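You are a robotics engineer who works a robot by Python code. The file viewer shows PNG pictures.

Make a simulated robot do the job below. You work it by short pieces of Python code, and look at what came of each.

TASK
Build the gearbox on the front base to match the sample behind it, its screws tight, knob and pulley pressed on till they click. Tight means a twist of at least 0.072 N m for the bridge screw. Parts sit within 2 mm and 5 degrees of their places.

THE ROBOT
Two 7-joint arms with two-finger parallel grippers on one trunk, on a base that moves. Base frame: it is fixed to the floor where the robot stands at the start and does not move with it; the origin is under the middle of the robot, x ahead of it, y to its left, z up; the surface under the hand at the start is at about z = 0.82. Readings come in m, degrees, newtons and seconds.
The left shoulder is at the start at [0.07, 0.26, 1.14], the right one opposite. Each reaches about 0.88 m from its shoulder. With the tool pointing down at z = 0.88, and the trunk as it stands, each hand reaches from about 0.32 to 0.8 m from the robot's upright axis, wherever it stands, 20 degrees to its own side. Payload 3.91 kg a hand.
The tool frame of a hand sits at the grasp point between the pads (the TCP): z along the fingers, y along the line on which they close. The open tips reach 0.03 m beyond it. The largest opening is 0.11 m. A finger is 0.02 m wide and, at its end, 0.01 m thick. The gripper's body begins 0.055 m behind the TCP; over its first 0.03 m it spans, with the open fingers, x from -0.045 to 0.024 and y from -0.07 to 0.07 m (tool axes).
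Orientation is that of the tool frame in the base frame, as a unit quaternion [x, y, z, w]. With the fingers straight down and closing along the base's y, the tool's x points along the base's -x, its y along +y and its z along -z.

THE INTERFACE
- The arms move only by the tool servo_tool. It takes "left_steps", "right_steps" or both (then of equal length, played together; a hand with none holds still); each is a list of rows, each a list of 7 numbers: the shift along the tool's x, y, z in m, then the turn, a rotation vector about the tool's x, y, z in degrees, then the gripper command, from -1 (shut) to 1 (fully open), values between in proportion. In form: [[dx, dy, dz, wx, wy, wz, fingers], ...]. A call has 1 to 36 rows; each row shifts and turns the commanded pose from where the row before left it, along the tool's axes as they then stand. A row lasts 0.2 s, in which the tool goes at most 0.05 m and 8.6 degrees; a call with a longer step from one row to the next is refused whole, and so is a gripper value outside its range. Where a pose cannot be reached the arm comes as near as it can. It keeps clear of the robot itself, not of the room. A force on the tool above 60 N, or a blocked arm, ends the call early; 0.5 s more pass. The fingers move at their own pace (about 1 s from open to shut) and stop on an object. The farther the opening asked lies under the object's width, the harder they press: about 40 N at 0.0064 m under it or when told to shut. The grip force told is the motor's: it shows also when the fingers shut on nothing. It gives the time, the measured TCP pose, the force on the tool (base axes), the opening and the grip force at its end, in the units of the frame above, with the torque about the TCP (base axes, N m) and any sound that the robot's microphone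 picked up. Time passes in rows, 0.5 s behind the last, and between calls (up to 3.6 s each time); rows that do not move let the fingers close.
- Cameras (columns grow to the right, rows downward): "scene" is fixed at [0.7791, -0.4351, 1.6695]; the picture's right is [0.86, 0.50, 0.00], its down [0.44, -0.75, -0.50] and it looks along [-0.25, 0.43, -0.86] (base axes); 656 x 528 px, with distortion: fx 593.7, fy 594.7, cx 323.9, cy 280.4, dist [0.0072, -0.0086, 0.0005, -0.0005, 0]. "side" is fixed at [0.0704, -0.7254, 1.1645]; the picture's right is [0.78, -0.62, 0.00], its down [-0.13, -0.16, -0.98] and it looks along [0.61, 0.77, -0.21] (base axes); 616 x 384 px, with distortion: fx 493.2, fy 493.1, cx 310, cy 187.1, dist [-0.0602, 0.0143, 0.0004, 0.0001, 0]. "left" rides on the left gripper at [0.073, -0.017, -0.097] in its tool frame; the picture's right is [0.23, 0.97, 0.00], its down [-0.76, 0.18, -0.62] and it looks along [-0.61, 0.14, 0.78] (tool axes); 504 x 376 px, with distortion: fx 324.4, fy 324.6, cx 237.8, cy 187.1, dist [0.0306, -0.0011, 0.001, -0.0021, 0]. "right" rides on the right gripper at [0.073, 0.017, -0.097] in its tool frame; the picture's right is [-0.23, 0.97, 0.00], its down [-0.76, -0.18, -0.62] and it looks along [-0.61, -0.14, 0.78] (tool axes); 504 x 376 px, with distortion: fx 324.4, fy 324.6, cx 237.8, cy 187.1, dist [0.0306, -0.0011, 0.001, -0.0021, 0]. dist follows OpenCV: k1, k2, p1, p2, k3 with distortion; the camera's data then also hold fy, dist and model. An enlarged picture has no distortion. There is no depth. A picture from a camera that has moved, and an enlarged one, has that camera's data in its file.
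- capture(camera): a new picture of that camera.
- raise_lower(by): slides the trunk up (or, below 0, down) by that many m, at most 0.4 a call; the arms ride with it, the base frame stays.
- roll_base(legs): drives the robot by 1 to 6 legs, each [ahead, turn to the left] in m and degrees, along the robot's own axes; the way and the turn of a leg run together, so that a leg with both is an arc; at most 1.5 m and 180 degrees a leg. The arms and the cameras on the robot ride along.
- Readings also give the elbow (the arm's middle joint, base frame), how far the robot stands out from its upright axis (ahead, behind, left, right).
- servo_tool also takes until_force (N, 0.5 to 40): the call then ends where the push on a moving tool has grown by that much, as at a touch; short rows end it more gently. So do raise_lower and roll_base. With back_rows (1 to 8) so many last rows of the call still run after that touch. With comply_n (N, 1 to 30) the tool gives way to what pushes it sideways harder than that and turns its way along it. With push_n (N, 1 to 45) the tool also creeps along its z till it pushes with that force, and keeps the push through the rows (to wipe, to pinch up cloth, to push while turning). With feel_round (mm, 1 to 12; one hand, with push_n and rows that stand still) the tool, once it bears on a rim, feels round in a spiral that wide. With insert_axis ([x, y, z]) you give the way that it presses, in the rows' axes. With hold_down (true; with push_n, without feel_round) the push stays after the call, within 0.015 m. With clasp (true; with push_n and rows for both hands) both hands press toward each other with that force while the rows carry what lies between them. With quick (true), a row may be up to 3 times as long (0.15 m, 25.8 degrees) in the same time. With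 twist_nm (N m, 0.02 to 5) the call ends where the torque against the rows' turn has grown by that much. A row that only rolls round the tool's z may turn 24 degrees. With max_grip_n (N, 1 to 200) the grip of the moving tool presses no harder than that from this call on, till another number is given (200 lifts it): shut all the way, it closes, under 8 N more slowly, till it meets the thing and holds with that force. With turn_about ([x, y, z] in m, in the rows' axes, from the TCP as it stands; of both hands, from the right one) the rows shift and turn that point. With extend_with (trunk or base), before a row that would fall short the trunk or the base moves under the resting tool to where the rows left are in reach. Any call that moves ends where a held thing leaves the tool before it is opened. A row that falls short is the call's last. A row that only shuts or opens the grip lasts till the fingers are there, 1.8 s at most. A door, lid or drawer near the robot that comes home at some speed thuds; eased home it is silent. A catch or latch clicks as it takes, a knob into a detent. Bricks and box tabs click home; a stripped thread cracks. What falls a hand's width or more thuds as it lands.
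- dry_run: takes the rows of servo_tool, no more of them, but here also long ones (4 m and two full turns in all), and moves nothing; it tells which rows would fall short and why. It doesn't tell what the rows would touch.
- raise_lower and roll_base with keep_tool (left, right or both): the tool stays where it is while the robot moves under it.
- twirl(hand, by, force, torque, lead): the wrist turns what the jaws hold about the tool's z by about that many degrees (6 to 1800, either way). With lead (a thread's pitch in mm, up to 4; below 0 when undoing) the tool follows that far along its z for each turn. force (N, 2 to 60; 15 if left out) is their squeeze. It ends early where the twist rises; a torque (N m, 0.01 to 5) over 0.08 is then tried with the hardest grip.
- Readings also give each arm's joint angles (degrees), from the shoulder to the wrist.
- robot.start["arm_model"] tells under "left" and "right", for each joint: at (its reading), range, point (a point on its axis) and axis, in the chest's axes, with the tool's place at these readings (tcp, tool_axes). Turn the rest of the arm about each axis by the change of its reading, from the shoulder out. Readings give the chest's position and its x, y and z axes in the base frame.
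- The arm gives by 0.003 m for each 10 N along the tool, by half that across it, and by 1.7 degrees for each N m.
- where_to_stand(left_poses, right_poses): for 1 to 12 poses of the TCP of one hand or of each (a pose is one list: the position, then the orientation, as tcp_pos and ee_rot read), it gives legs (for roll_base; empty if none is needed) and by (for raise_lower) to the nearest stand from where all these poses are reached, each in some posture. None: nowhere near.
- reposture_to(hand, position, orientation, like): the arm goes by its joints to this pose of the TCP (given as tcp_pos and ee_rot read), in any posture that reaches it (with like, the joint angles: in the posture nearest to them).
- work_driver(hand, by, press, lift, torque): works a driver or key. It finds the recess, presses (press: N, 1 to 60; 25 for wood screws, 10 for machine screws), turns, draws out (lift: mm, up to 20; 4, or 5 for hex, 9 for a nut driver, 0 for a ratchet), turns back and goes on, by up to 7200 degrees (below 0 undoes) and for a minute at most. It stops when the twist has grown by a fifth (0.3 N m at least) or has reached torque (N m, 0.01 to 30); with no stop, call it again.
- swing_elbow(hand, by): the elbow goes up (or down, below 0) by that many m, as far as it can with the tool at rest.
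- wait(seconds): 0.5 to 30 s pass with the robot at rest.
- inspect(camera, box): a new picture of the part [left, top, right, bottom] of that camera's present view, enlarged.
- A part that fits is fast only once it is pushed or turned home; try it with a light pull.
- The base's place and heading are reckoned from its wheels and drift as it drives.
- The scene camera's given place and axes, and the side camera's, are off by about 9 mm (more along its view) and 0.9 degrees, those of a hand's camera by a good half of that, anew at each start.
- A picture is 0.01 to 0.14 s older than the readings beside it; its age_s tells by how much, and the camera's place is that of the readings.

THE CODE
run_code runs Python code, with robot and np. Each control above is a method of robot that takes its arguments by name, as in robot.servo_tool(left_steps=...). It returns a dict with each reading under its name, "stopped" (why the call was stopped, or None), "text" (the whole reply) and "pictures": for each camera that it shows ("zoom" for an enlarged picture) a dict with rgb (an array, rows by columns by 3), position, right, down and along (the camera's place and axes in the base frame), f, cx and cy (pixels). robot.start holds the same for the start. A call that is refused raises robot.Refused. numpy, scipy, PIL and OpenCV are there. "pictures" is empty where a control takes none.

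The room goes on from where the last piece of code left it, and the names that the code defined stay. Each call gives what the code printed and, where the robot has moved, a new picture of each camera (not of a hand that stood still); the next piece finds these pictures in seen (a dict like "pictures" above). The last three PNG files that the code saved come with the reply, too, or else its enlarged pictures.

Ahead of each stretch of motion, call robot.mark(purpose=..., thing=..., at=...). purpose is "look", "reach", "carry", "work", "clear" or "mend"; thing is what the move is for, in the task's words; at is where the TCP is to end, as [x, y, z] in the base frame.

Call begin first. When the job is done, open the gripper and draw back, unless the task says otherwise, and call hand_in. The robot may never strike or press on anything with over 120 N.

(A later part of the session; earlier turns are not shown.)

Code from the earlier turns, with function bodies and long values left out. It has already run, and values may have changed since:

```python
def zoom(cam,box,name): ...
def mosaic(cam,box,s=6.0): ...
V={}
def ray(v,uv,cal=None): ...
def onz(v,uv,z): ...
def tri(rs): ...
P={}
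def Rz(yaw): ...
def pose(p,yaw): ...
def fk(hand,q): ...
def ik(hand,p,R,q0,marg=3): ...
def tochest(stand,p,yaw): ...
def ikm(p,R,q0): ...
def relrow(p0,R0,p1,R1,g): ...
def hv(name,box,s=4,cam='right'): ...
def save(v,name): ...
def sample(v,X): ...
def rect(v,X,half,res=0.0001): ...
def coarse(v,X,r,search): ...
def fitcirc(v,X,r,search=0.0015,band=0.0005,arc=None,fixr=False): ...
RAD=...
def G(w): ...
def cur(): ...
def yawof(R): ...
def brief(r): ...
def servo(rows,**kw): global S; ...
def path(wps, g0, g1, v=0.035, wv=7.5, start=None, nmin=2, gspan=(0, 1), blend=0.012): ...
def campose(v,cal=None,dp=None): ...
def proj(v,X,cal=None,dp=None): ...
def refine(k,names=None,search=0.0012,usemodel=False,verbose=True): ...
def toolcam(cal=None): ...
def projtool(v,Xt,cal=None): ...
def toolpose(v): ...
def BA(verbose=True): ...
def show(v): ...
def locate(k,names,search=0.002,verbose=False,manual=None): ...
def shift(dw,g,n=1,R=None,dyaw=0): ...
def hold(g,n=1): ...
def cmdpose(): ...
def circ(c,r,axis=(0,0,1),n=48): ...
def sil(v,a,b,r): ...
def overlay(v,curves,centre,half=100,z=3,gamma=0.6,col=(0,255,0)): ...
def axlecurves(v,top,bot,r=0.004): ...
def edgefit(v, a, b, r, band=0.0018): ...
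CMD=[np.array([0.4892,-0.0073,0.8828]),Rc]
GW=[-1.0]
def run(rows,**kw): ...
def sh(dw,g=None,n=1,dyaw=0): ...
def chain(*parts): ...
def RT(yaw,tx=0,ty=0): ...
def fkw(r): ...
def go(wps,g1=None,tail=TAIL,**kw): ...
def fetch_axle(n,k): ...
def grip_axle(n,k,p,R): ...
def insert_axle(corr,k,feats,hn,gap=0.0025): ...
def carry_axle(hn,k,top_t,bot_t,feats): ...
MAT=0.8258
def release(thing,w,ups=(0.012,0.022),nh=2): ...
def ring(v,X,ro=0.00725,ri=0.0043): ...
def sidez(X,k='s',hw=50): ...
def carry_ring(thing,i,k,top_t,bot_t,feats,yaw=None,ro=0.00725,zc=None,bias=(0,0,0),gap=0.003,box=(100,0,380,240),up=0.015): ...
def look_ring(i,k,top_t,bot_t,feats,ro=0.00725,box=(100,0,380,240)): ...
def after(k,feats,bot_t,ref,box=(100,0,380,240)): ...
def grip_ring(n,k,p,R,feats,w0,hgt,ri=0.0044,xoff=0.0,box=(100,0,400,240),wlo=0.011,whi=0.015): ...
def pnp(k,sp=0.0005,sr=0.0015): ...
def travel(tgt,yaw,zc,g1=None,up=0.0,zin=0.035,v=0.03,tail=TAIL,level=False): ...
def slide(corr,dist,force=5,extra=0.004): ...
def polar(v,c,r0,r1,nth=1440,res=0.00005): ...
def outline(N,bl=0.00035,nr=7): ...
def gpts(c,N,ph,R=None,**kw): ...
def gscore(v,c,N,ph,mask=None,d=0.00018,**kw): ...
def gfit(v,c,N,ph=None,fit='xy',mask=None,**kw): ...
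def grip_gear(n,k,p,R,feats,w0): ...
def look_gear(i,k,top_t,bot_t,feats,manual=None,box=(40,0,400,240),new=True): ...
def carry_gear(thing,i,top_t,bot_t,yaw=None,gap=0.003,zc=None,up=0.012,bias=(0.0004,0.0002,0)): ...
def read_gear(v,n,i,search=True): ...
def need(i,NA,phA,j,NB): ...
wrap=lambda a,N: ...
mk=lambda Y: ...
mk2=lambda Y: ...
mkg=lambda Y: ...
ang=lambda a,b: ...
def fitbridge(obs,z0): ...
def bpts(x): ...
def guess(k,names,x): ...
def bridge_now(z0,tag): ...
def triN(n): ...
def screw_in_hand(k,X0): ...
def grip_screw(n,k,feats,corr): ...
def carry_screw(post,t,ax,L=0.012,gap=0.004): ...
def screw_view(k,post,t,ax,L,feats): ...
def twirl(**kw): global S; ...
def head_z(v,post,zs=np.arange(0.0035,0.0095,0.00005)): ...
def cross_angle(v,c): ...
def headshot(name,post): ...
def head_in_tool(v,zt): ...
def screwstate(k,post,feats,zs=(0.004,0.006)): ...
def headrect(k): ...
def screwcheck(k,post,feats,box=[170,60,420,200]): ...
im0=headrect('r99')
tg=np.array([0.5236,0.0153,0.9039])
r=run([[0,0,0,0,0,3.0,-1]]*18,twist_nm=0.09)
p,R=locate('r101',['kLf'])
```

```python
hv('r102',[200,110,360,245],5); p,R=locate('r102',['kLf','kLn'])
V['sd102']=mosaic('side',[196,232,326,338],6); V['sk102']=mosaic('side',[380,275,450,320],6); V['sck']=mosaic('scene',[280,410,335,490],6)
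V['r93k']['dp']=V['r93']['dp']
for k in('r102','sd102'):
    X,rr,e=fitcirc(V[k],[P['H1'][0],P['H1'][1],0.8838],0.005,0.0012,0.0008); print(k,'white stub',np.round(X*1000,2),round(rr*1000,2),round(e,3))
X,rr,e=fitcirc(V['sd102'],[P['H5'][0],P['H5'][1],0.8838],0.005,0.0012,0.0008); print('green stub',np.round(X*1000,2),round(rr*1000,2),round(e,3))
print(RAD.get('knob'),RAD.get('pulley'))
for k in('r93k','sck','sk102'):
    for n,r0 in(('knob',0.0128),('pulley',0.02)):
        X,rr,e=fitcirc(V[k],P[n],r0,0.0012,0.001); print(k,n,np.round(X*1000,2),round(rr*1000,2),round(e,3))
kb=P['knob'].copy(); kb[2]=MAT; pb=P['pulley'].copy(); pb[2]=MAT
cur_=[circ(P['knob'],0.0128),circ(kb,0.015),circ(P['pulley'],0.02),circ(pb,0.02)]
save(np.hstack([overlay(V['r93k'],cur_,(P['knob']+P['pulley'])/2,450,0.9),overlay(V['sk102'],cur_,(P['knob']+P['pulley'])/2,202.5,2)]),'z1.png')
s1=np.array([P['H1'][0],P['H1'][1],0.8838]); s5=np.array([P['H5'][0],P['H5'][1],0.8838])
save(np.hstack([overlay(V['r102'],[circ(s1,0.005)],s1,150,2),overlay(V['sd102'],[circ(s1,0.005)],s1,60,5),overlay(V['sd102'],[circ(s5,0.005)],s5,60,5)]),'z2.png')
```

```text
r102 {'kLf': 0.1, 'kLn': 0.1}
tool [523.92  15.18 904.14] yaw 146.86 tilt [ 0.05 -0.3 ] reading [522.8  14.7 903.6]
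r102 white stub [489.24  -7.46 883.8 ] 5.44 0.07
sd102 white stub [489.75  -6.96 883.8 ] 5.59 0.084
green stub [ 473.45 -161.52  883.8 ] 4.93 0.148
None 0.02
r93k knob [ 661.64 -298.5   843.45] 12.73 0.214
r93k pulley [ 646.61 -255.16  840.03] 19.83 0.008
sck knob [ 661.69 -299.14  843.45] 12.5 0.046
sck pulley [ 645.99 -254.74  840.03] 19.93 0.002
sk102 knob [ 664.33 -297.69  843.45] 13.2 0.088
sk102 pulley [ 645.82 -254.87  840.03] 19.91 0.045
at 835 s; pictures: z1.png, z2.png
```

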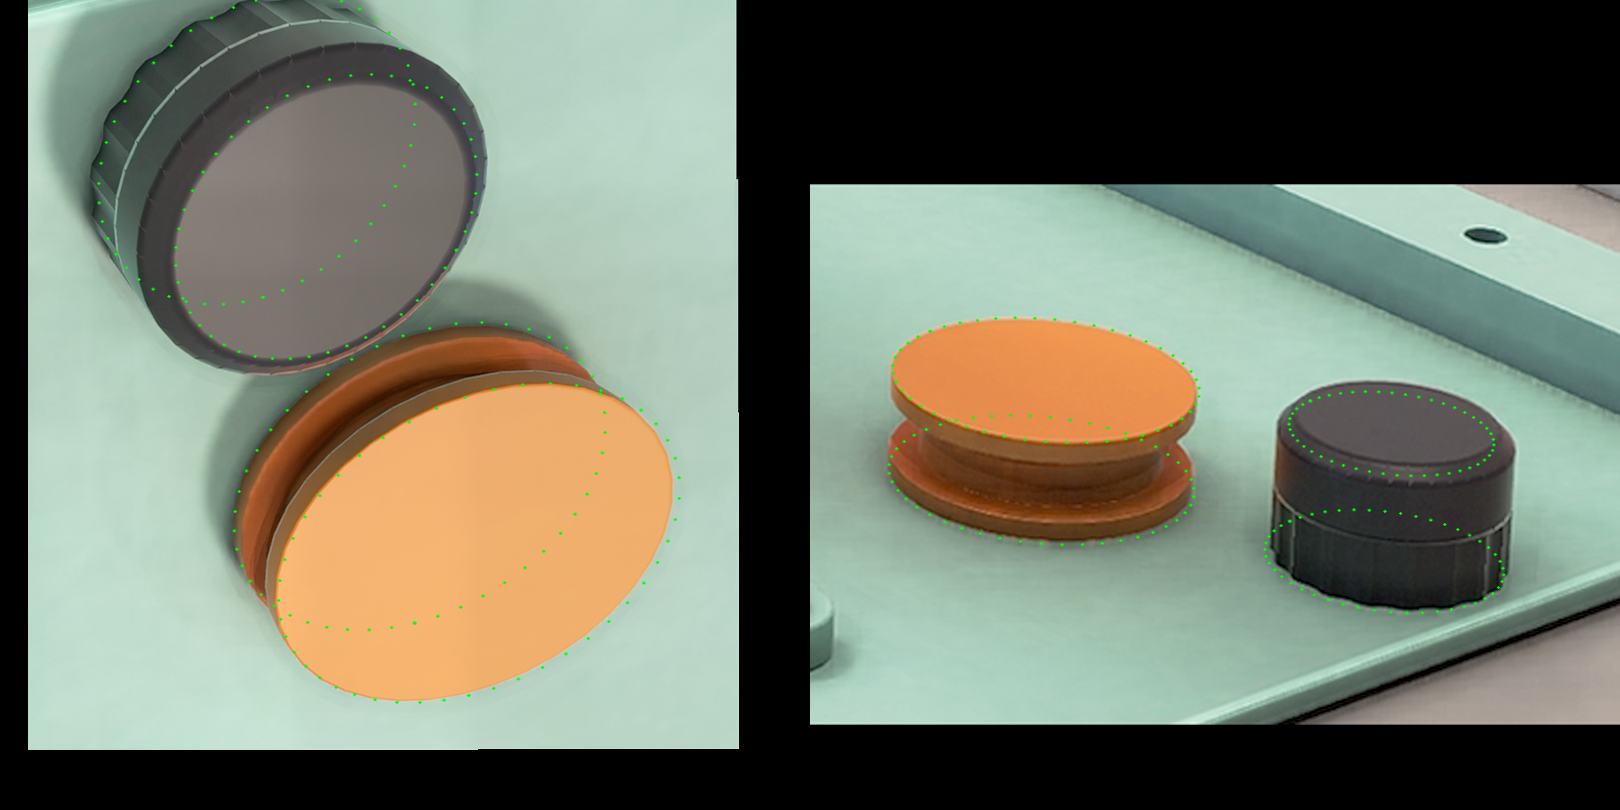

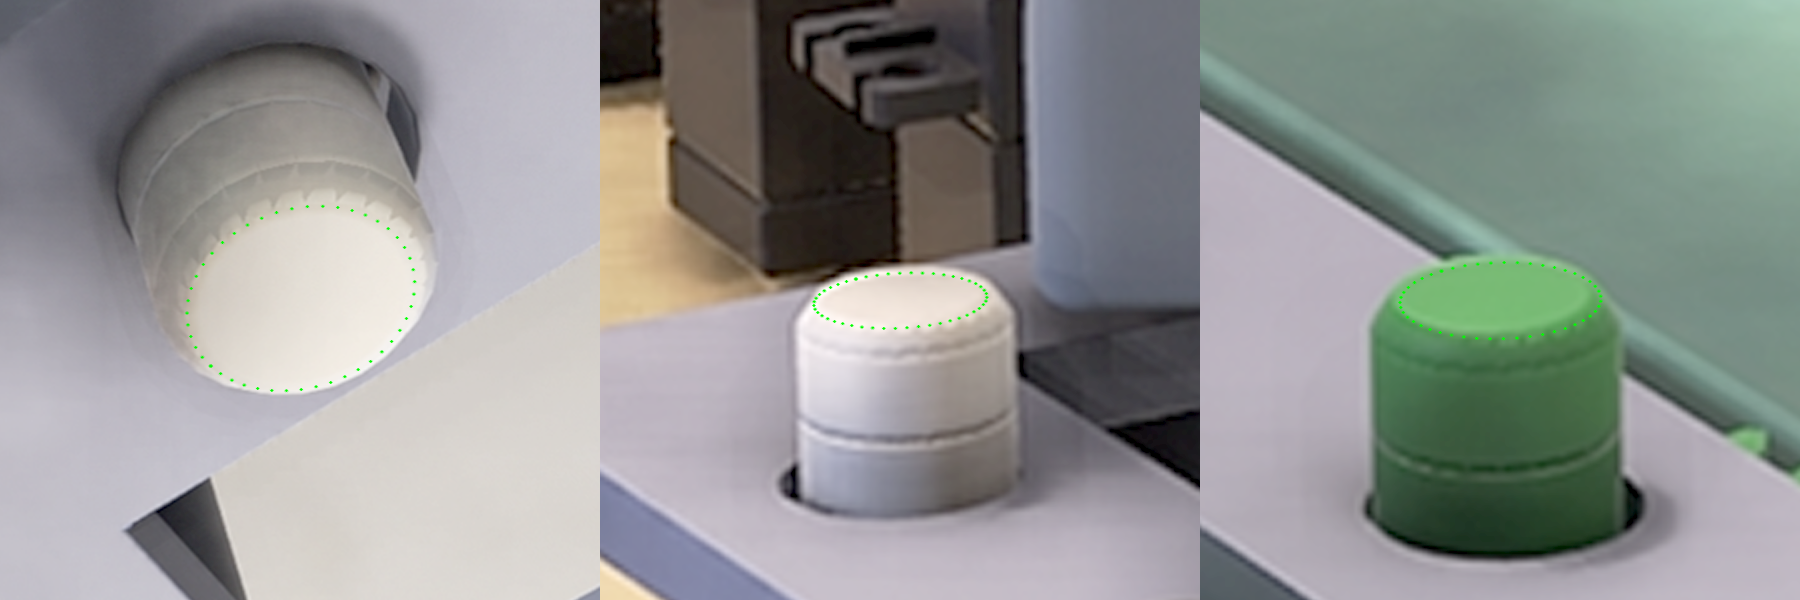

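```python
P['knob']=np.array([0.6617,-0.2991,0.8437]); RAD['knob']=0.0125
P['pulley']=np.array([0.6460,-0.2548,0.8401]); RAD['pulley']=0.0199
P['stubW']=np.array([0.4893,-0.0073,0.8840]); P['stubG']=np.array([0.4734,-0.1623,0.8840])
CMD[1]=cur()[1]; CMD[0]=np.array([0.5236,0.0151,0.9039]); GW[0]=-1
release('bridge screw',0.016,(0.008,0.018))
x,y=P['knob'][:2]
robot.mark(purpose='reach',thing='knob',at=[float(x),float(y),0.859])
run(travel([x,y+0.0002,0.8605],84.3,0.935,G(0.043),zin=0.035,level=True))
hv('r103',[140,40,330,300],4); p,R=locate('r103',['knob','pulley'],verbose=True)
print(np.round((P['knob']-p)*1000,2),CMD[0])
save(overlay(V['r103'],[circ(P['knob'],0.0125),circ(P['pulley'],0.02)],P['knob'],380,1.2),'z1.png')
```

```text
t 836.5 p [524.4  15.  930.5] yaw 147.01 tilt [-0.07 -0.22] F [0.2, -0.1, 0.4] T [0.02, -0.03, 0.04] w 15.6 gf 0.0 stopped None ["right joints allow a turn about the tool's z of: [120.0, -220.0]"]
t 841.1 p [ 660.5 -299.2  858.9] yaw 84.16 tilt [0.09 0.24] F [0.0, -0.3, 0.7] T [0.03, 0.01, 0.01] w 42.4 gf 0.1 stopped None ["right joints allow a turn about the tool's z of: [120.0, -220.0]"]
r103 knob:BAD d[ 0.59 -1.31] r12.87 e0.058; pulley:ok d[-0.01 -2.22] r19.79 e0.024
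r103 {'pulley': 0.2}
tool [ 661.12 -299.29  859.8 ] yaw 84.10 tilt [0.12 0.18] reading [ 660.5 -299.2  858.9]
[  0.58   0.19 -16.1 ] [ 0.6617 -0.2989  0.8605]
at 841 s; pictures: scene, right, side, z1.png
```

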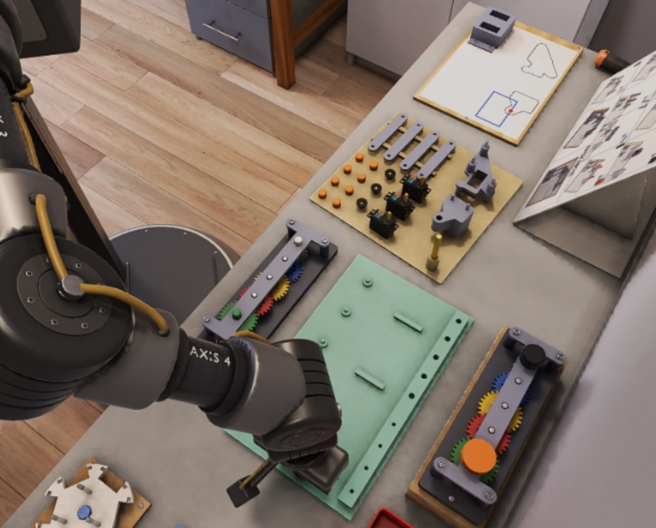

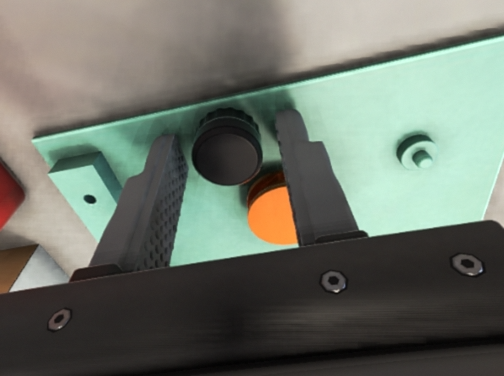

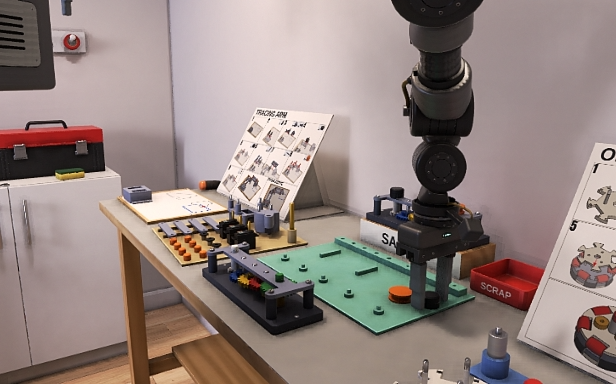

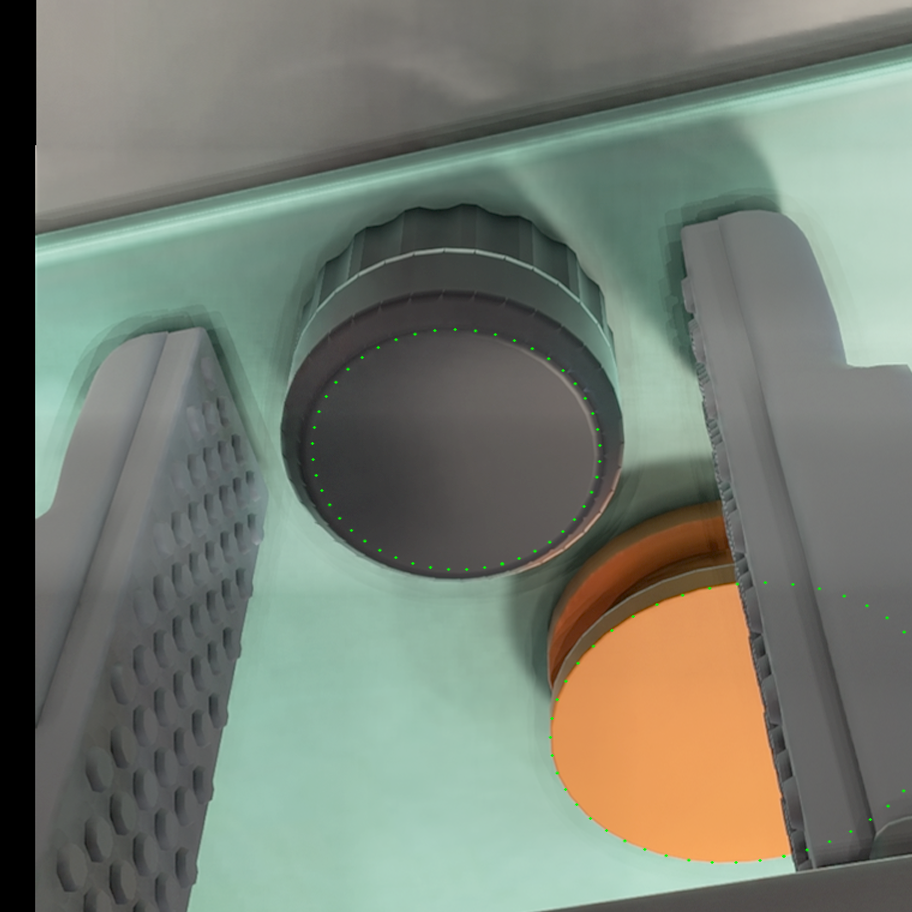

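```python
run(sh([0.0004,0.0001,-0.001],G(0.036))+hold(-1,2))
hv('r104',[140,40,330,300],4); p,R=locate('r104',['pulley'],verbose=True)
hv('r104k',[180,95,275,200],6); V['r104k']['dp']=V['r104']['dp']
for k in('r103','r104k'):
    for dz,r0,arc in((0,0.0125,None),(-0.002,0.015,None),(-0.009,0.015,(190,340))):
        X,rr,e=fitcirc(V[k],P['knob']+[0,0,dz],r0,0,0.0007,arc=arc); print(k,dz,np.round(X*1000,2),round(rr*1000,2),round(e,3))
K=P['knob']
save(overlay(V['r104k'],[circ(K,0.0125),circ(K-[0,0,0.002],0.015),circ(K-[0,0,0.009],0.015),circ(K-[0,0,0.018],0.0152)],K-[0,0,0.008],300,1.6),'z1.png')
```

```text
t 842.0 p [ 660.9 -299.4  858.4] yaw 84.16 tilt [0.09 0.24] F [0.0, 0.3, -0.5] T [-0.02, -0.02, 0.04] w 28.8 gf 39.8 stopped None ["right joints allow a turn about the tool's z of: [120.0, -220.0]"]
r104 pulley:ok d[0.63 1.21] r20.03 e0.023
r104 {'pulley': 0.1}
tool [ 661.62 -299.13  858.84] yaw 84.12 tilt [0.21 0.19] reading [ 660.9 -299.4  858.4]
r103 0 [ 662.43 -298.63  843.7 ] 13.0 0.067
r103 -0.002 [ 662.09 -299.11  841.7 ] 15.13 0.034
r103 -0.009 [ 661.95 -299.46  834.7 ] 15.04 0.002
r104k 0 [ 662.23 -298.43  843.7 ] 13.0 0.068
r104k -0.002 [ 661.87 -298.91  841.7 ] 15.12 0.049
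r104k -0.009 [ 661.8  -299.21  834.7 ] 15.02 0.001
at 842 s; pictures: scene, right, side, z1.png
```

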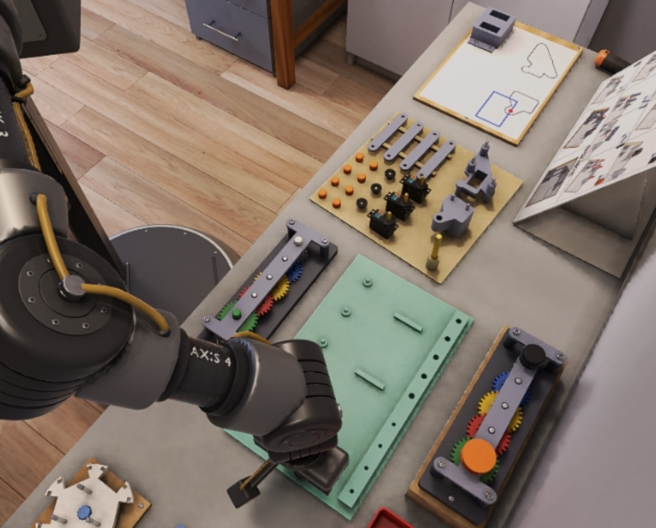

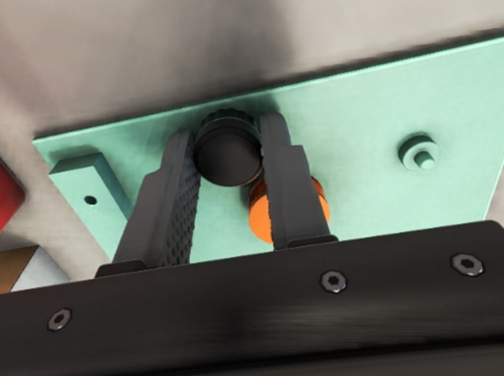

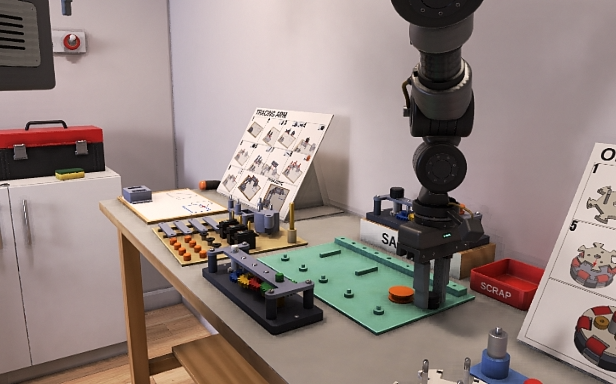

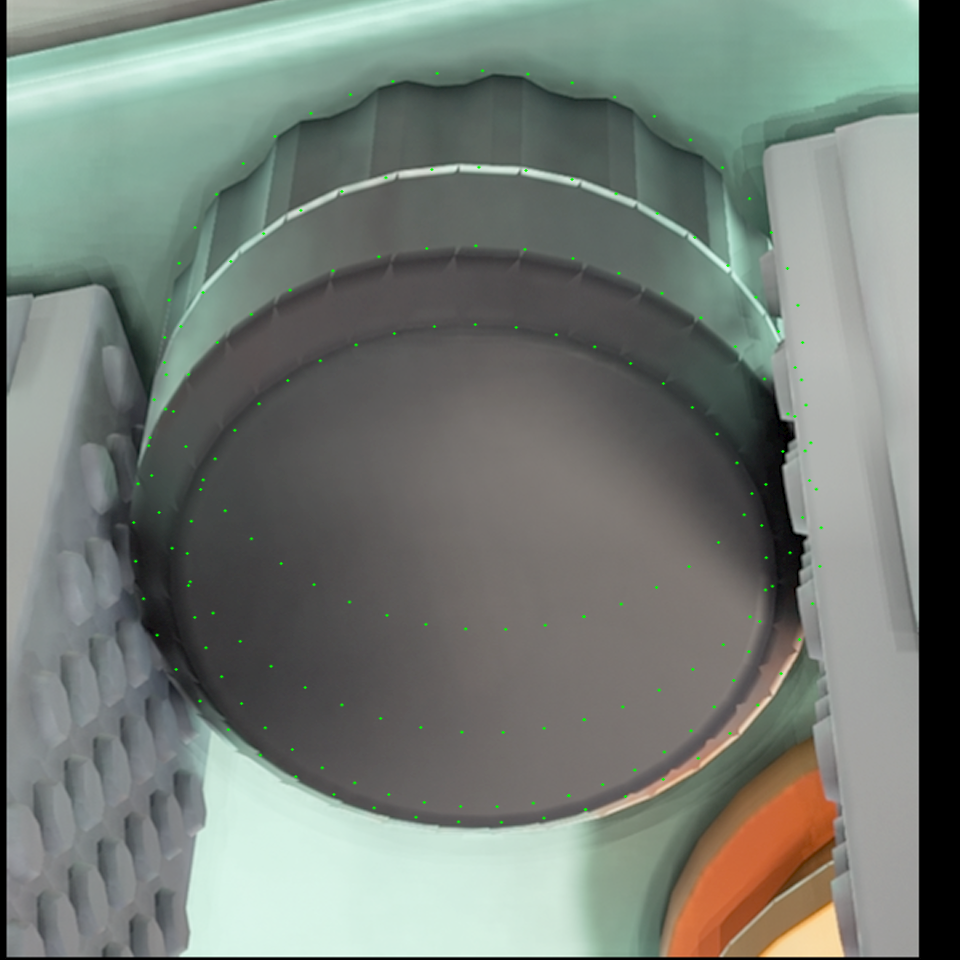

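```python
p,R=toolpose(V['r104']); kb=np.array([0.6618,-0.2990,MAT]); tk=R.inv().apply(kb-p); axk=R.inv().apply([0,0,-1]); print(np.round(tk*1000,2),axk)
CMD[0]=(CMD[0]+p)/2
Ra=cur()[1]; T=P['stubW']+[0,0,0.004]; h=T-Ra.apply(tk)+[0.0004,0.0,0]
robot.mark(purpose='carry',thing='knob',at=[float(h[0]),float(h[1]),0.909])
run(travel(h,None,0.95,up=0.03,zin=0.022))
hv('r105',[90,0,400,240],4); sidez(P['stubW']+[0,0,0.008])
print({n:np.round(proj(V['r105'],P[n])/4).tolist() for n in('kLf','kLn','T2','T3')})
p,R=locate('r105',['kLf','kLn'],verbose=True)
b=p+R.apply(tk); print('knob bottom - stub top',np.round((b-P['stubW'])*1000,2))
up_=-R.apply(axk)
cv=[circ(b,0.015),circ(b+up_*0.009,0.015),circ(b+up_*0.016,0.015),circ(P['stubW'],0.005)]+sil(V['s'],P['stubW']-[0,0,0.01],P['stubW']-[0,0,0.002],0.0063)
save(np.hstack([overlay(V['r105'],cv[:4]+[circ(P['stubW']-[0,0,0.011],0.0063)],b,233.4,1.5),overlay(V['s'],cv,b,100,3.5)]),'z1.png')
```

```text
[-3.000e-02 -5.000e-02  3.304e+01] [0.00371753 0.00328475 0.9999877 ]
t 847.0 p [490.7  -5.8 920.5] yaw 84.16 tilt [0.09 0.24] F [0.5, -0.9, -0.3] T [0.0, -0.03, -0.03] w 28.8 gf 40.1 stopped None ["right joints allow a turn about the tool's z of: [60.0, -290.0]"]
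{'kLf': [96.0, 177.0], 'kLn': [214.0, 155.0], 'T2': [122.0, 45.0], 'T3': [91.0, -76.0]}
r105 kLf:BAD d[1.57 2.42] r3.53 e0.116; kLn:ok d[0.53 0.36] r3.61 e0.027
r105 {'kLn': 0.1}
tool [490.33  -5.72 920.77] yaw 84.18 tilt [0.11 0.13] reading [490.7  -5.8 920.5]
knob bottom - stub top [1.15 1.68 3.72]
at 847 s; pictures: scene, right, side, z1.png
```

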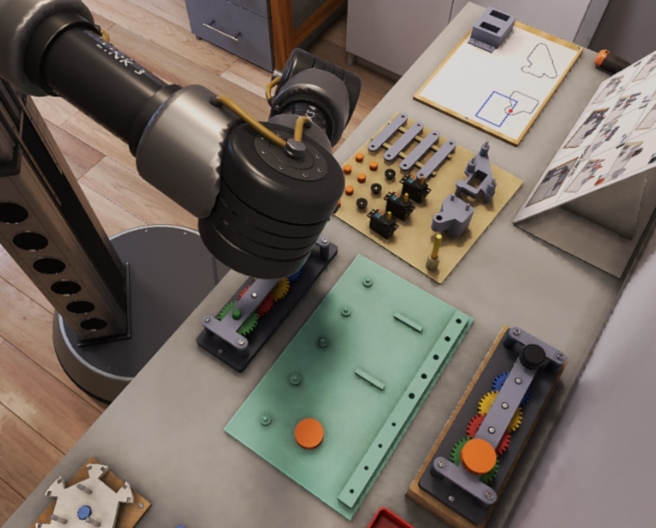

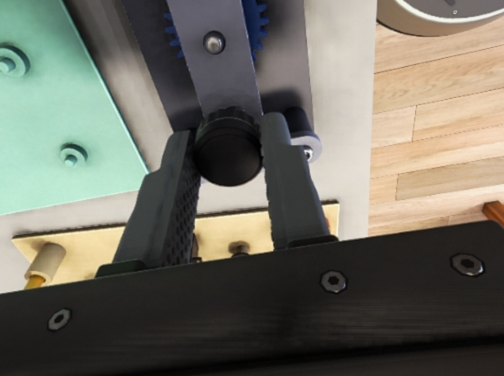

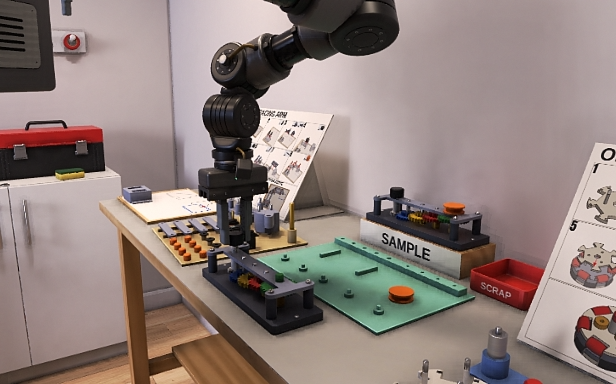

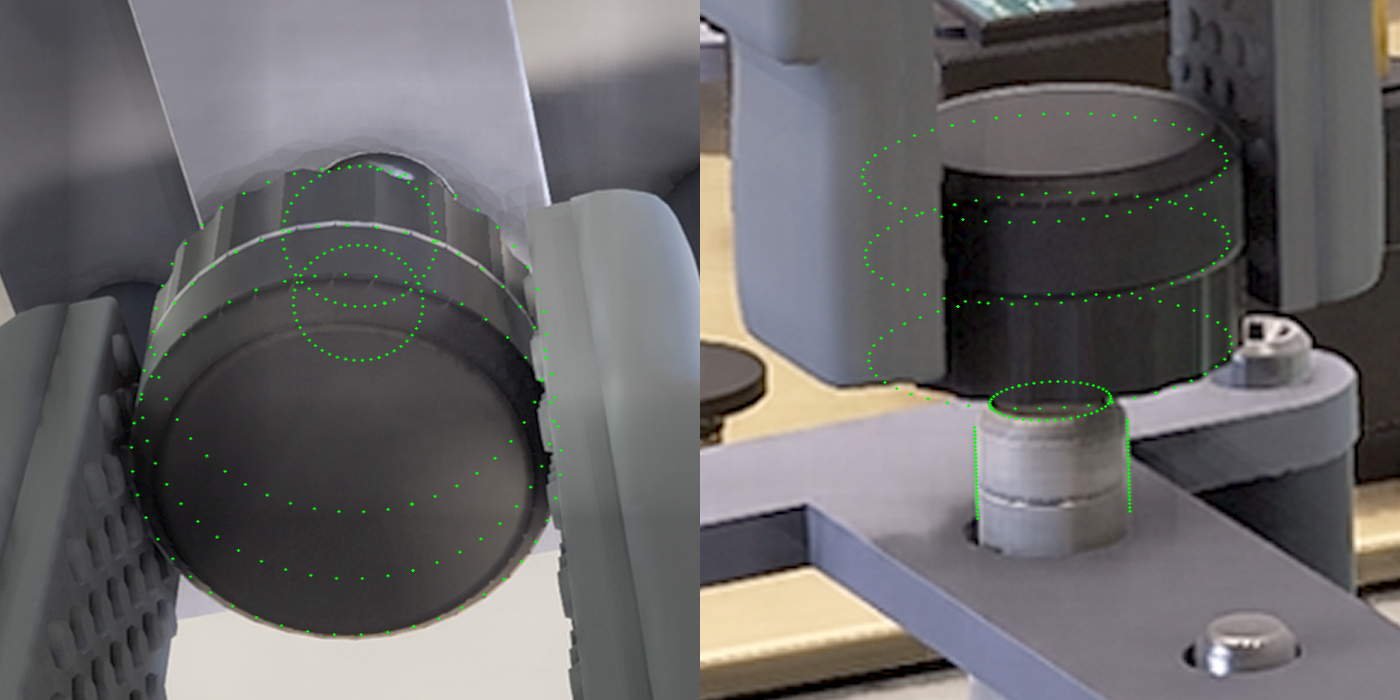

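```python
for k in('r96','r98','r99','r80','r78','r81'):
    if k in V:
        uv=proj(V[k],P['T2']); H_,W_=V[k]['rgb'].shape[:2]
        if 40<uv[0]<W_-40 and 40<uv[1]<H_-40:
            X,rr,e=fitcirc(V[k],P['T2'],0.003,0.0015,0.0006); print(k,np.round(X*1000,2),round(rr*1000,2),round(e,3))
X,rr,e=fitcirc(V['r105'],P['T2'],0.003,0.002,0.0006); print('now',np.round(X*1000,2),round(rr*1000,2),round(e,3))
X,rr,e=fitcirc(V['s'],P['T2'],0.003,0.001,0.0006); print('side',np.round(X*1000,2),round(rr*1000,2),round(e,3))
print('side knob edges',np.round(edgefit(V['s'],b+up_*0.010,b+up_*0.015,0.015,0.002)[0]*1000,2),'stub',np.round(edgefit(V['s'],P['stubW']-[0,0,0.006],P['stubW']-[0,0,0.002],0.0062,0.001)[0]*1000,2))
X,rr,e=fitcirc(V['s'],b+up_*0.009,0.015,0,0.0015,arc=(215,320),fixr=True); print('seam side',np.round((X-b)*1000,2),e)
save(np.hstack([overlay(V['r105'],[circ(P['T2'],0.003),circ(P['T2']-[0,0,0.0015],0.0045)],P['T2'],80,4),overlay(V['r105'],[circ(P['kLn'],0.00363),circ(P['kLn']-[0,0,0.004],0.0045)],P['kLn'],80,4)]),'z1.png')
```

```text
r99 [484.69 -43.47 874.64] 2.82 0.098
r81 [485.33 -43.15 874.64] 3.01 0.007
now [484.8  -42.77 874.64] 3.01 0.187
side [486.44 -41.79 874.64] 2.88 0.099
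side knob edges [-1.83  1.23] stub [-0.08  0.32]
seam side [0.8 0.4 9. ] 0.09350659175170868
at 847 s; pictures: z1.png
```

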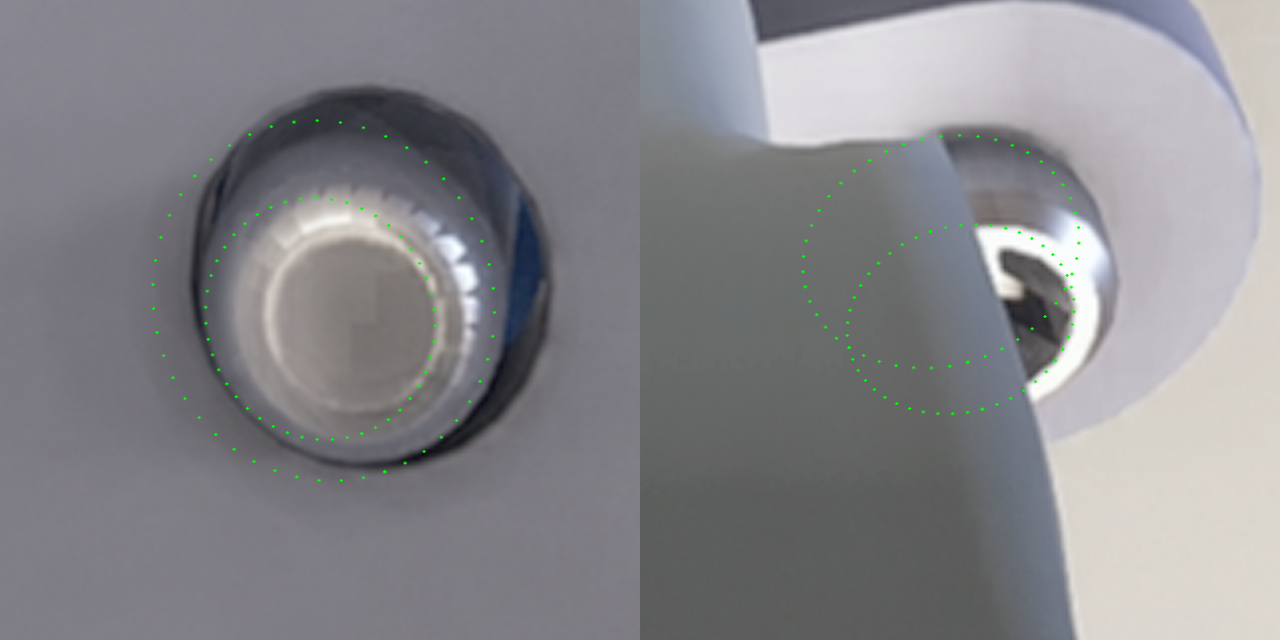

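```python
v=V['r105']
m={'T2':proj(v,P['T2'])+[9.5,0.5],'kLn':proj(v,P['kLn'])+[7.3,-0.3]}
P['T2'][:2]=[0.4854,-0.0431]
p,R=locate('r105',[],manual=m)
b=p+R.apply(tk); print('knob bottom - stub top',np.round((b-P['stubW'])*1000,2),'cmd-p',np.round((CMD[0]-p)*1000,2))
up_=-R.apply(axk)
print('side knob edges',np.round(edgefit(V['s'],b+up_*0.010,b+up_*0.015,0.015,0.002)[0]*1000,2))
X,rr,e=fitcirc(V['s'],b+up_*0.009,0.015,0,0.0015,arc=(215,320),fixr=True); print('seam side',np.round((X-b)*1000,2),e)
cv=[circ(b,0.015),circ(b+up_*0.009,0.015),circ(b+up_*0.016,0.015)]
save(np.hstack([overlay(V['r105'],cv+[circ(P['stubW']-[0.0008,0.0002,0.011],0.007)],b,233.4,1.5),overlay(V['s'],cv,b,100,3.5)]),'z1.png')
```

```text
r105 {'T2': 0.2, 'kLn': 0.3}
tool [491.17  -6.19 920.98] yaw 84.10 tilt [0.12 0.14] reading [490.7  -5.8 920.5]
knob bottom - stub top [2.   1.21 3.94] cmd-p [-1.58 -1.27  0.06]
side knob edges [-0.63  0.27]
seam side [-0.3   0.35  9.  ] 0.09539702278426998
at 847 s; pictures: z1.png
```

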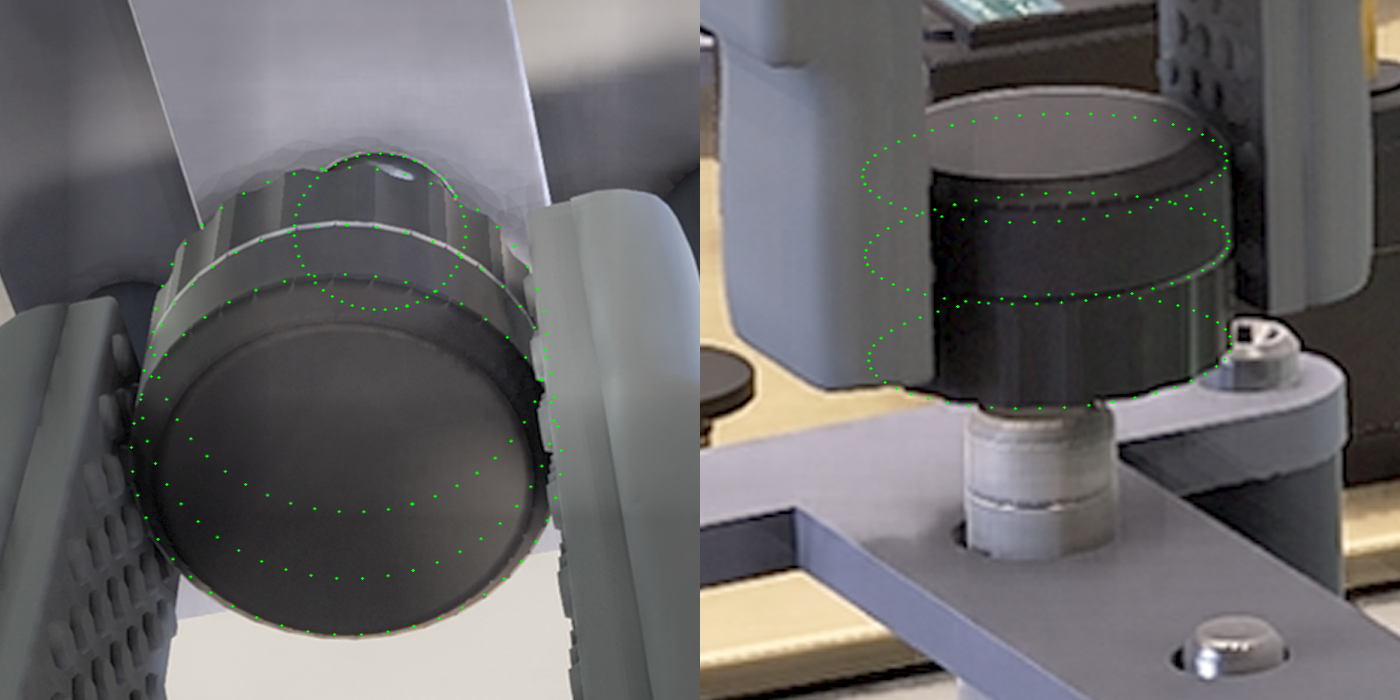

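```python
run(sh([-0.0018,-0.0011,-0.002],-1,2)+sh([0,0,-0.011],-1,11),until_force=4)
hv('r106',[180,0,330,200],4); sidez(P['stubW']+[0,0,0.008])
v=V['r106']; RAD['T2']=0.00225
p,R=locate('r106',['T2'],verbose=True)
b=p+R.apply(tk); print('knob bottom - stub top',np.round((b-P['stubW'])*1000,2),'cmd-p',np.round((CMD[0]-p)*1000,2))
up_=-R.apply(axk)
X,rr,e=fitcirc(V['s'],b+up_*0.009,0.015,0,0.0015,arc=(215,320),fixr=True); print('seam side',np.round((X-b)*1000,2),e)
cv=[circ(b,0.015),circ(b+up_*0.009,0.015),circ(b+up_*0.016,0.015)]
save(np.hstack([overlay(v,cv,b,233.4,1.5),overlay(V['s'],cv,b,100,3.5)]),'z1.png')
```

```text
t 849.9 p [488.   -9.1 908.1] yaw 84.16 tilt [0.09 0.24] F [-0.5, -0.5, 3.4] T [0.01, 0.02, 0.0] w 28.8 gf 40.1 stopped None ["right joints allow a turn about the tool's z of: [60.0, -280.0]"]
r106 T2:BAD d[-1.08 -0.88] r2.48 e0.081
r106 {}
tool [489.52  -8.47 908.87] yaw 84.14 tilt [0.21 0.14] reading [488.   -9.1 908.1]
knob bottom - stub top [ 0.4  -1.07 -8.18] cmd-p [-1.73 -0.08 -0.82]
seam side [0.9  1.17 9.  ] 0.1664128104451644
at 850 s; pictures: scene, right, side, z1.png
```

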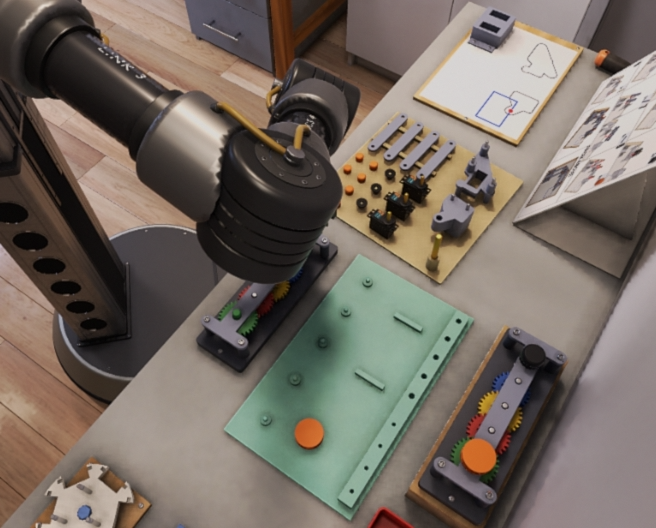

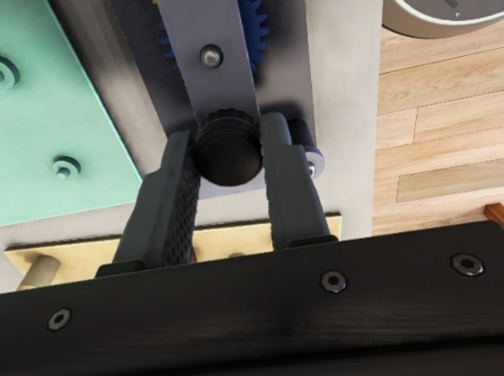

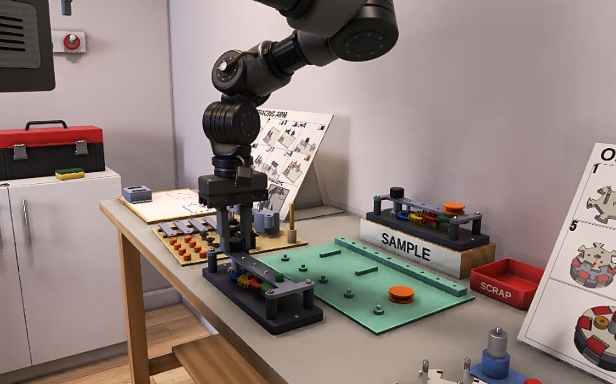

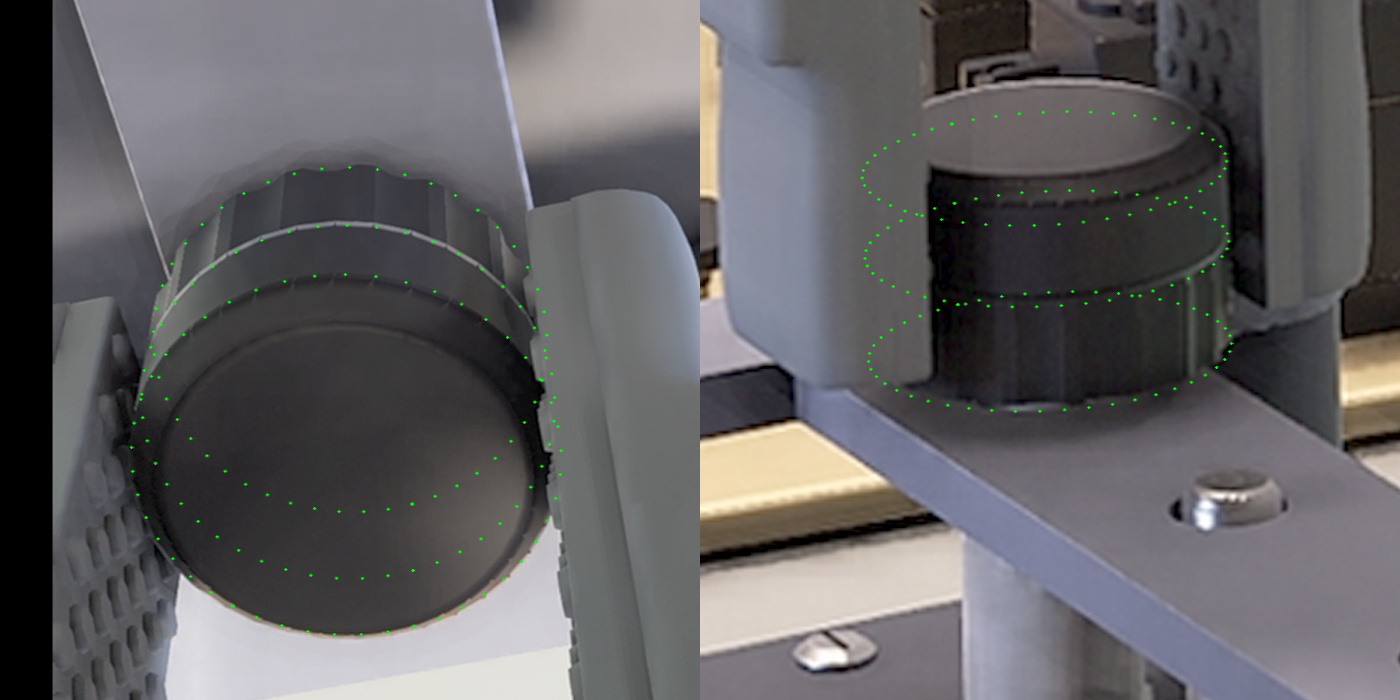

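```python
robot.mark(purpose='work',thing='knob',at=[0.4893,-0.0073,0.908])
z_before=CMD[0][2]
r=run(sh([0,0,-0.008],-1,8),until_force=19)
print(r['text'][-900:])
```

```text
t 852.2 p [488.4  -7.6 907.2] yaw 84.16 tilt [0.26 0.23] F [0.7, -0.1, 3.1] T [-0.01, -0.04, -0.01] w 28.8 gf 39.6 stopped stopped in row 8 (right hand): the force on the tool changed by as much as was asked; the commanded pose now lies on the row's line, as far along as the tool got ["right joints allow a turn about the tool's z of: [60.0, -280.0]", 'heard: snap', "stopped in row 8 (right hand): the force on the tool changed by as much as was asked; the commanded pose now lies on the row's line, as far along as the tool got"]
, 12.4, -120.3, 75.4, -84.8, 44.8, 143.3]
left_elbow: [0.0732, 0.4699, 1.578]
right_tcp_pos: [0.4884, -0.0076, 0.9072]
right_ee_rot: [-0.67, 0.742, 0.0, 0.003]
right_contact_force: [0.7, -0.1, 3.1]
right_ft_torque: [-0.01, -0.04, -0.01]
right_gripper_width: 0.0288
right_grip_force: 39.6
right_joint angles: [75.7, 49.8, -109.0, 121.2, -68.2, -23.3, 113.7]
right_elbow: [0.5864, -0.2013, 1.2579]
right joints allow a turn about the tool's z of: [60.0, -280.0]
trunk travel left (down, up): [-0.848, 0.092]
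robot x, y, heading: [-0.0016, -0.0031, 39.2]
stands out: [0.62, 0.284, 0.397, 0.604]
chest position: [-0.0001, -0.0009, 1.3347]
chest axes: [[0.7728, 0.6346, 0.0003], [-0.6346, 0.7728, -0.0001], [-0.0003, -0.0001, 1.0]]
heard: snap
stopped in row 8 (right hand): the force on the tool changed by as much as was asked; the commanded pose now lies on the row's line, as far along as the tool got
at 852 s; pictures: scene, side
```

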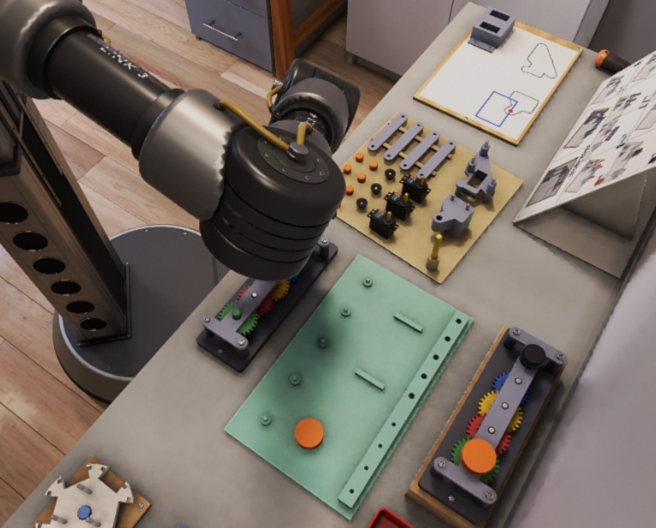

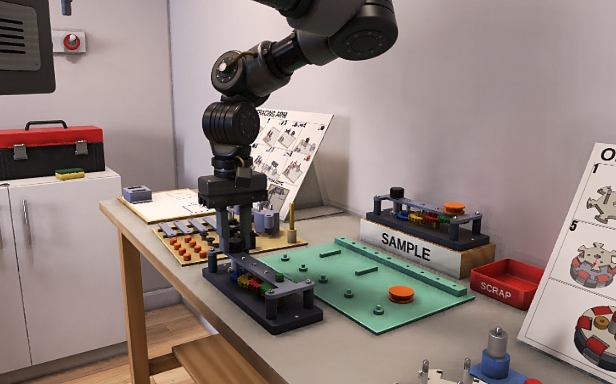

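```python
V['sa']=mosaic('side',[205,222,275,300],6)
CMD[0][2]=0.9070
r=run(sh([0,0,0.0035],-1,4),until_force=6)
V['sb']=mosaic('side',[205,222,275,300],6)
c=np.array([0.4893,-0.0073,0.862])
save(np.hstack([overlay(V[k],[circ(np.array([0.4893,-0.0073,0.884]),0.015),circ(np.array([0.4893,-0.0073,0.842]),0.014)],c,170,2.4) for k in('sa','sb')]),'z1.png')
```

```text
t 853.7 p [488.7  -8.1 909. ] yaw 84.16 tilt [-0.06  0.41] F [-1.1, 0.8, 1.1] T [0.07, 0.05, -0.02] w 28.8 gf 39.9 stopped stopped in row 4 (right hand): the force on the tool changed by as much as was asked; the commanded pose now lies on the row's line, as far along as the tool got ["right joints allow a turn about the tool's z of: [60.0, -280.0]", "stopped in row 4 (right hand): the force on the tool changed by as much as was asked; the commanded pose now lies on the row's line, as far along as the tool got"]
at 854 s; pictures: scene, side, z1.png
```

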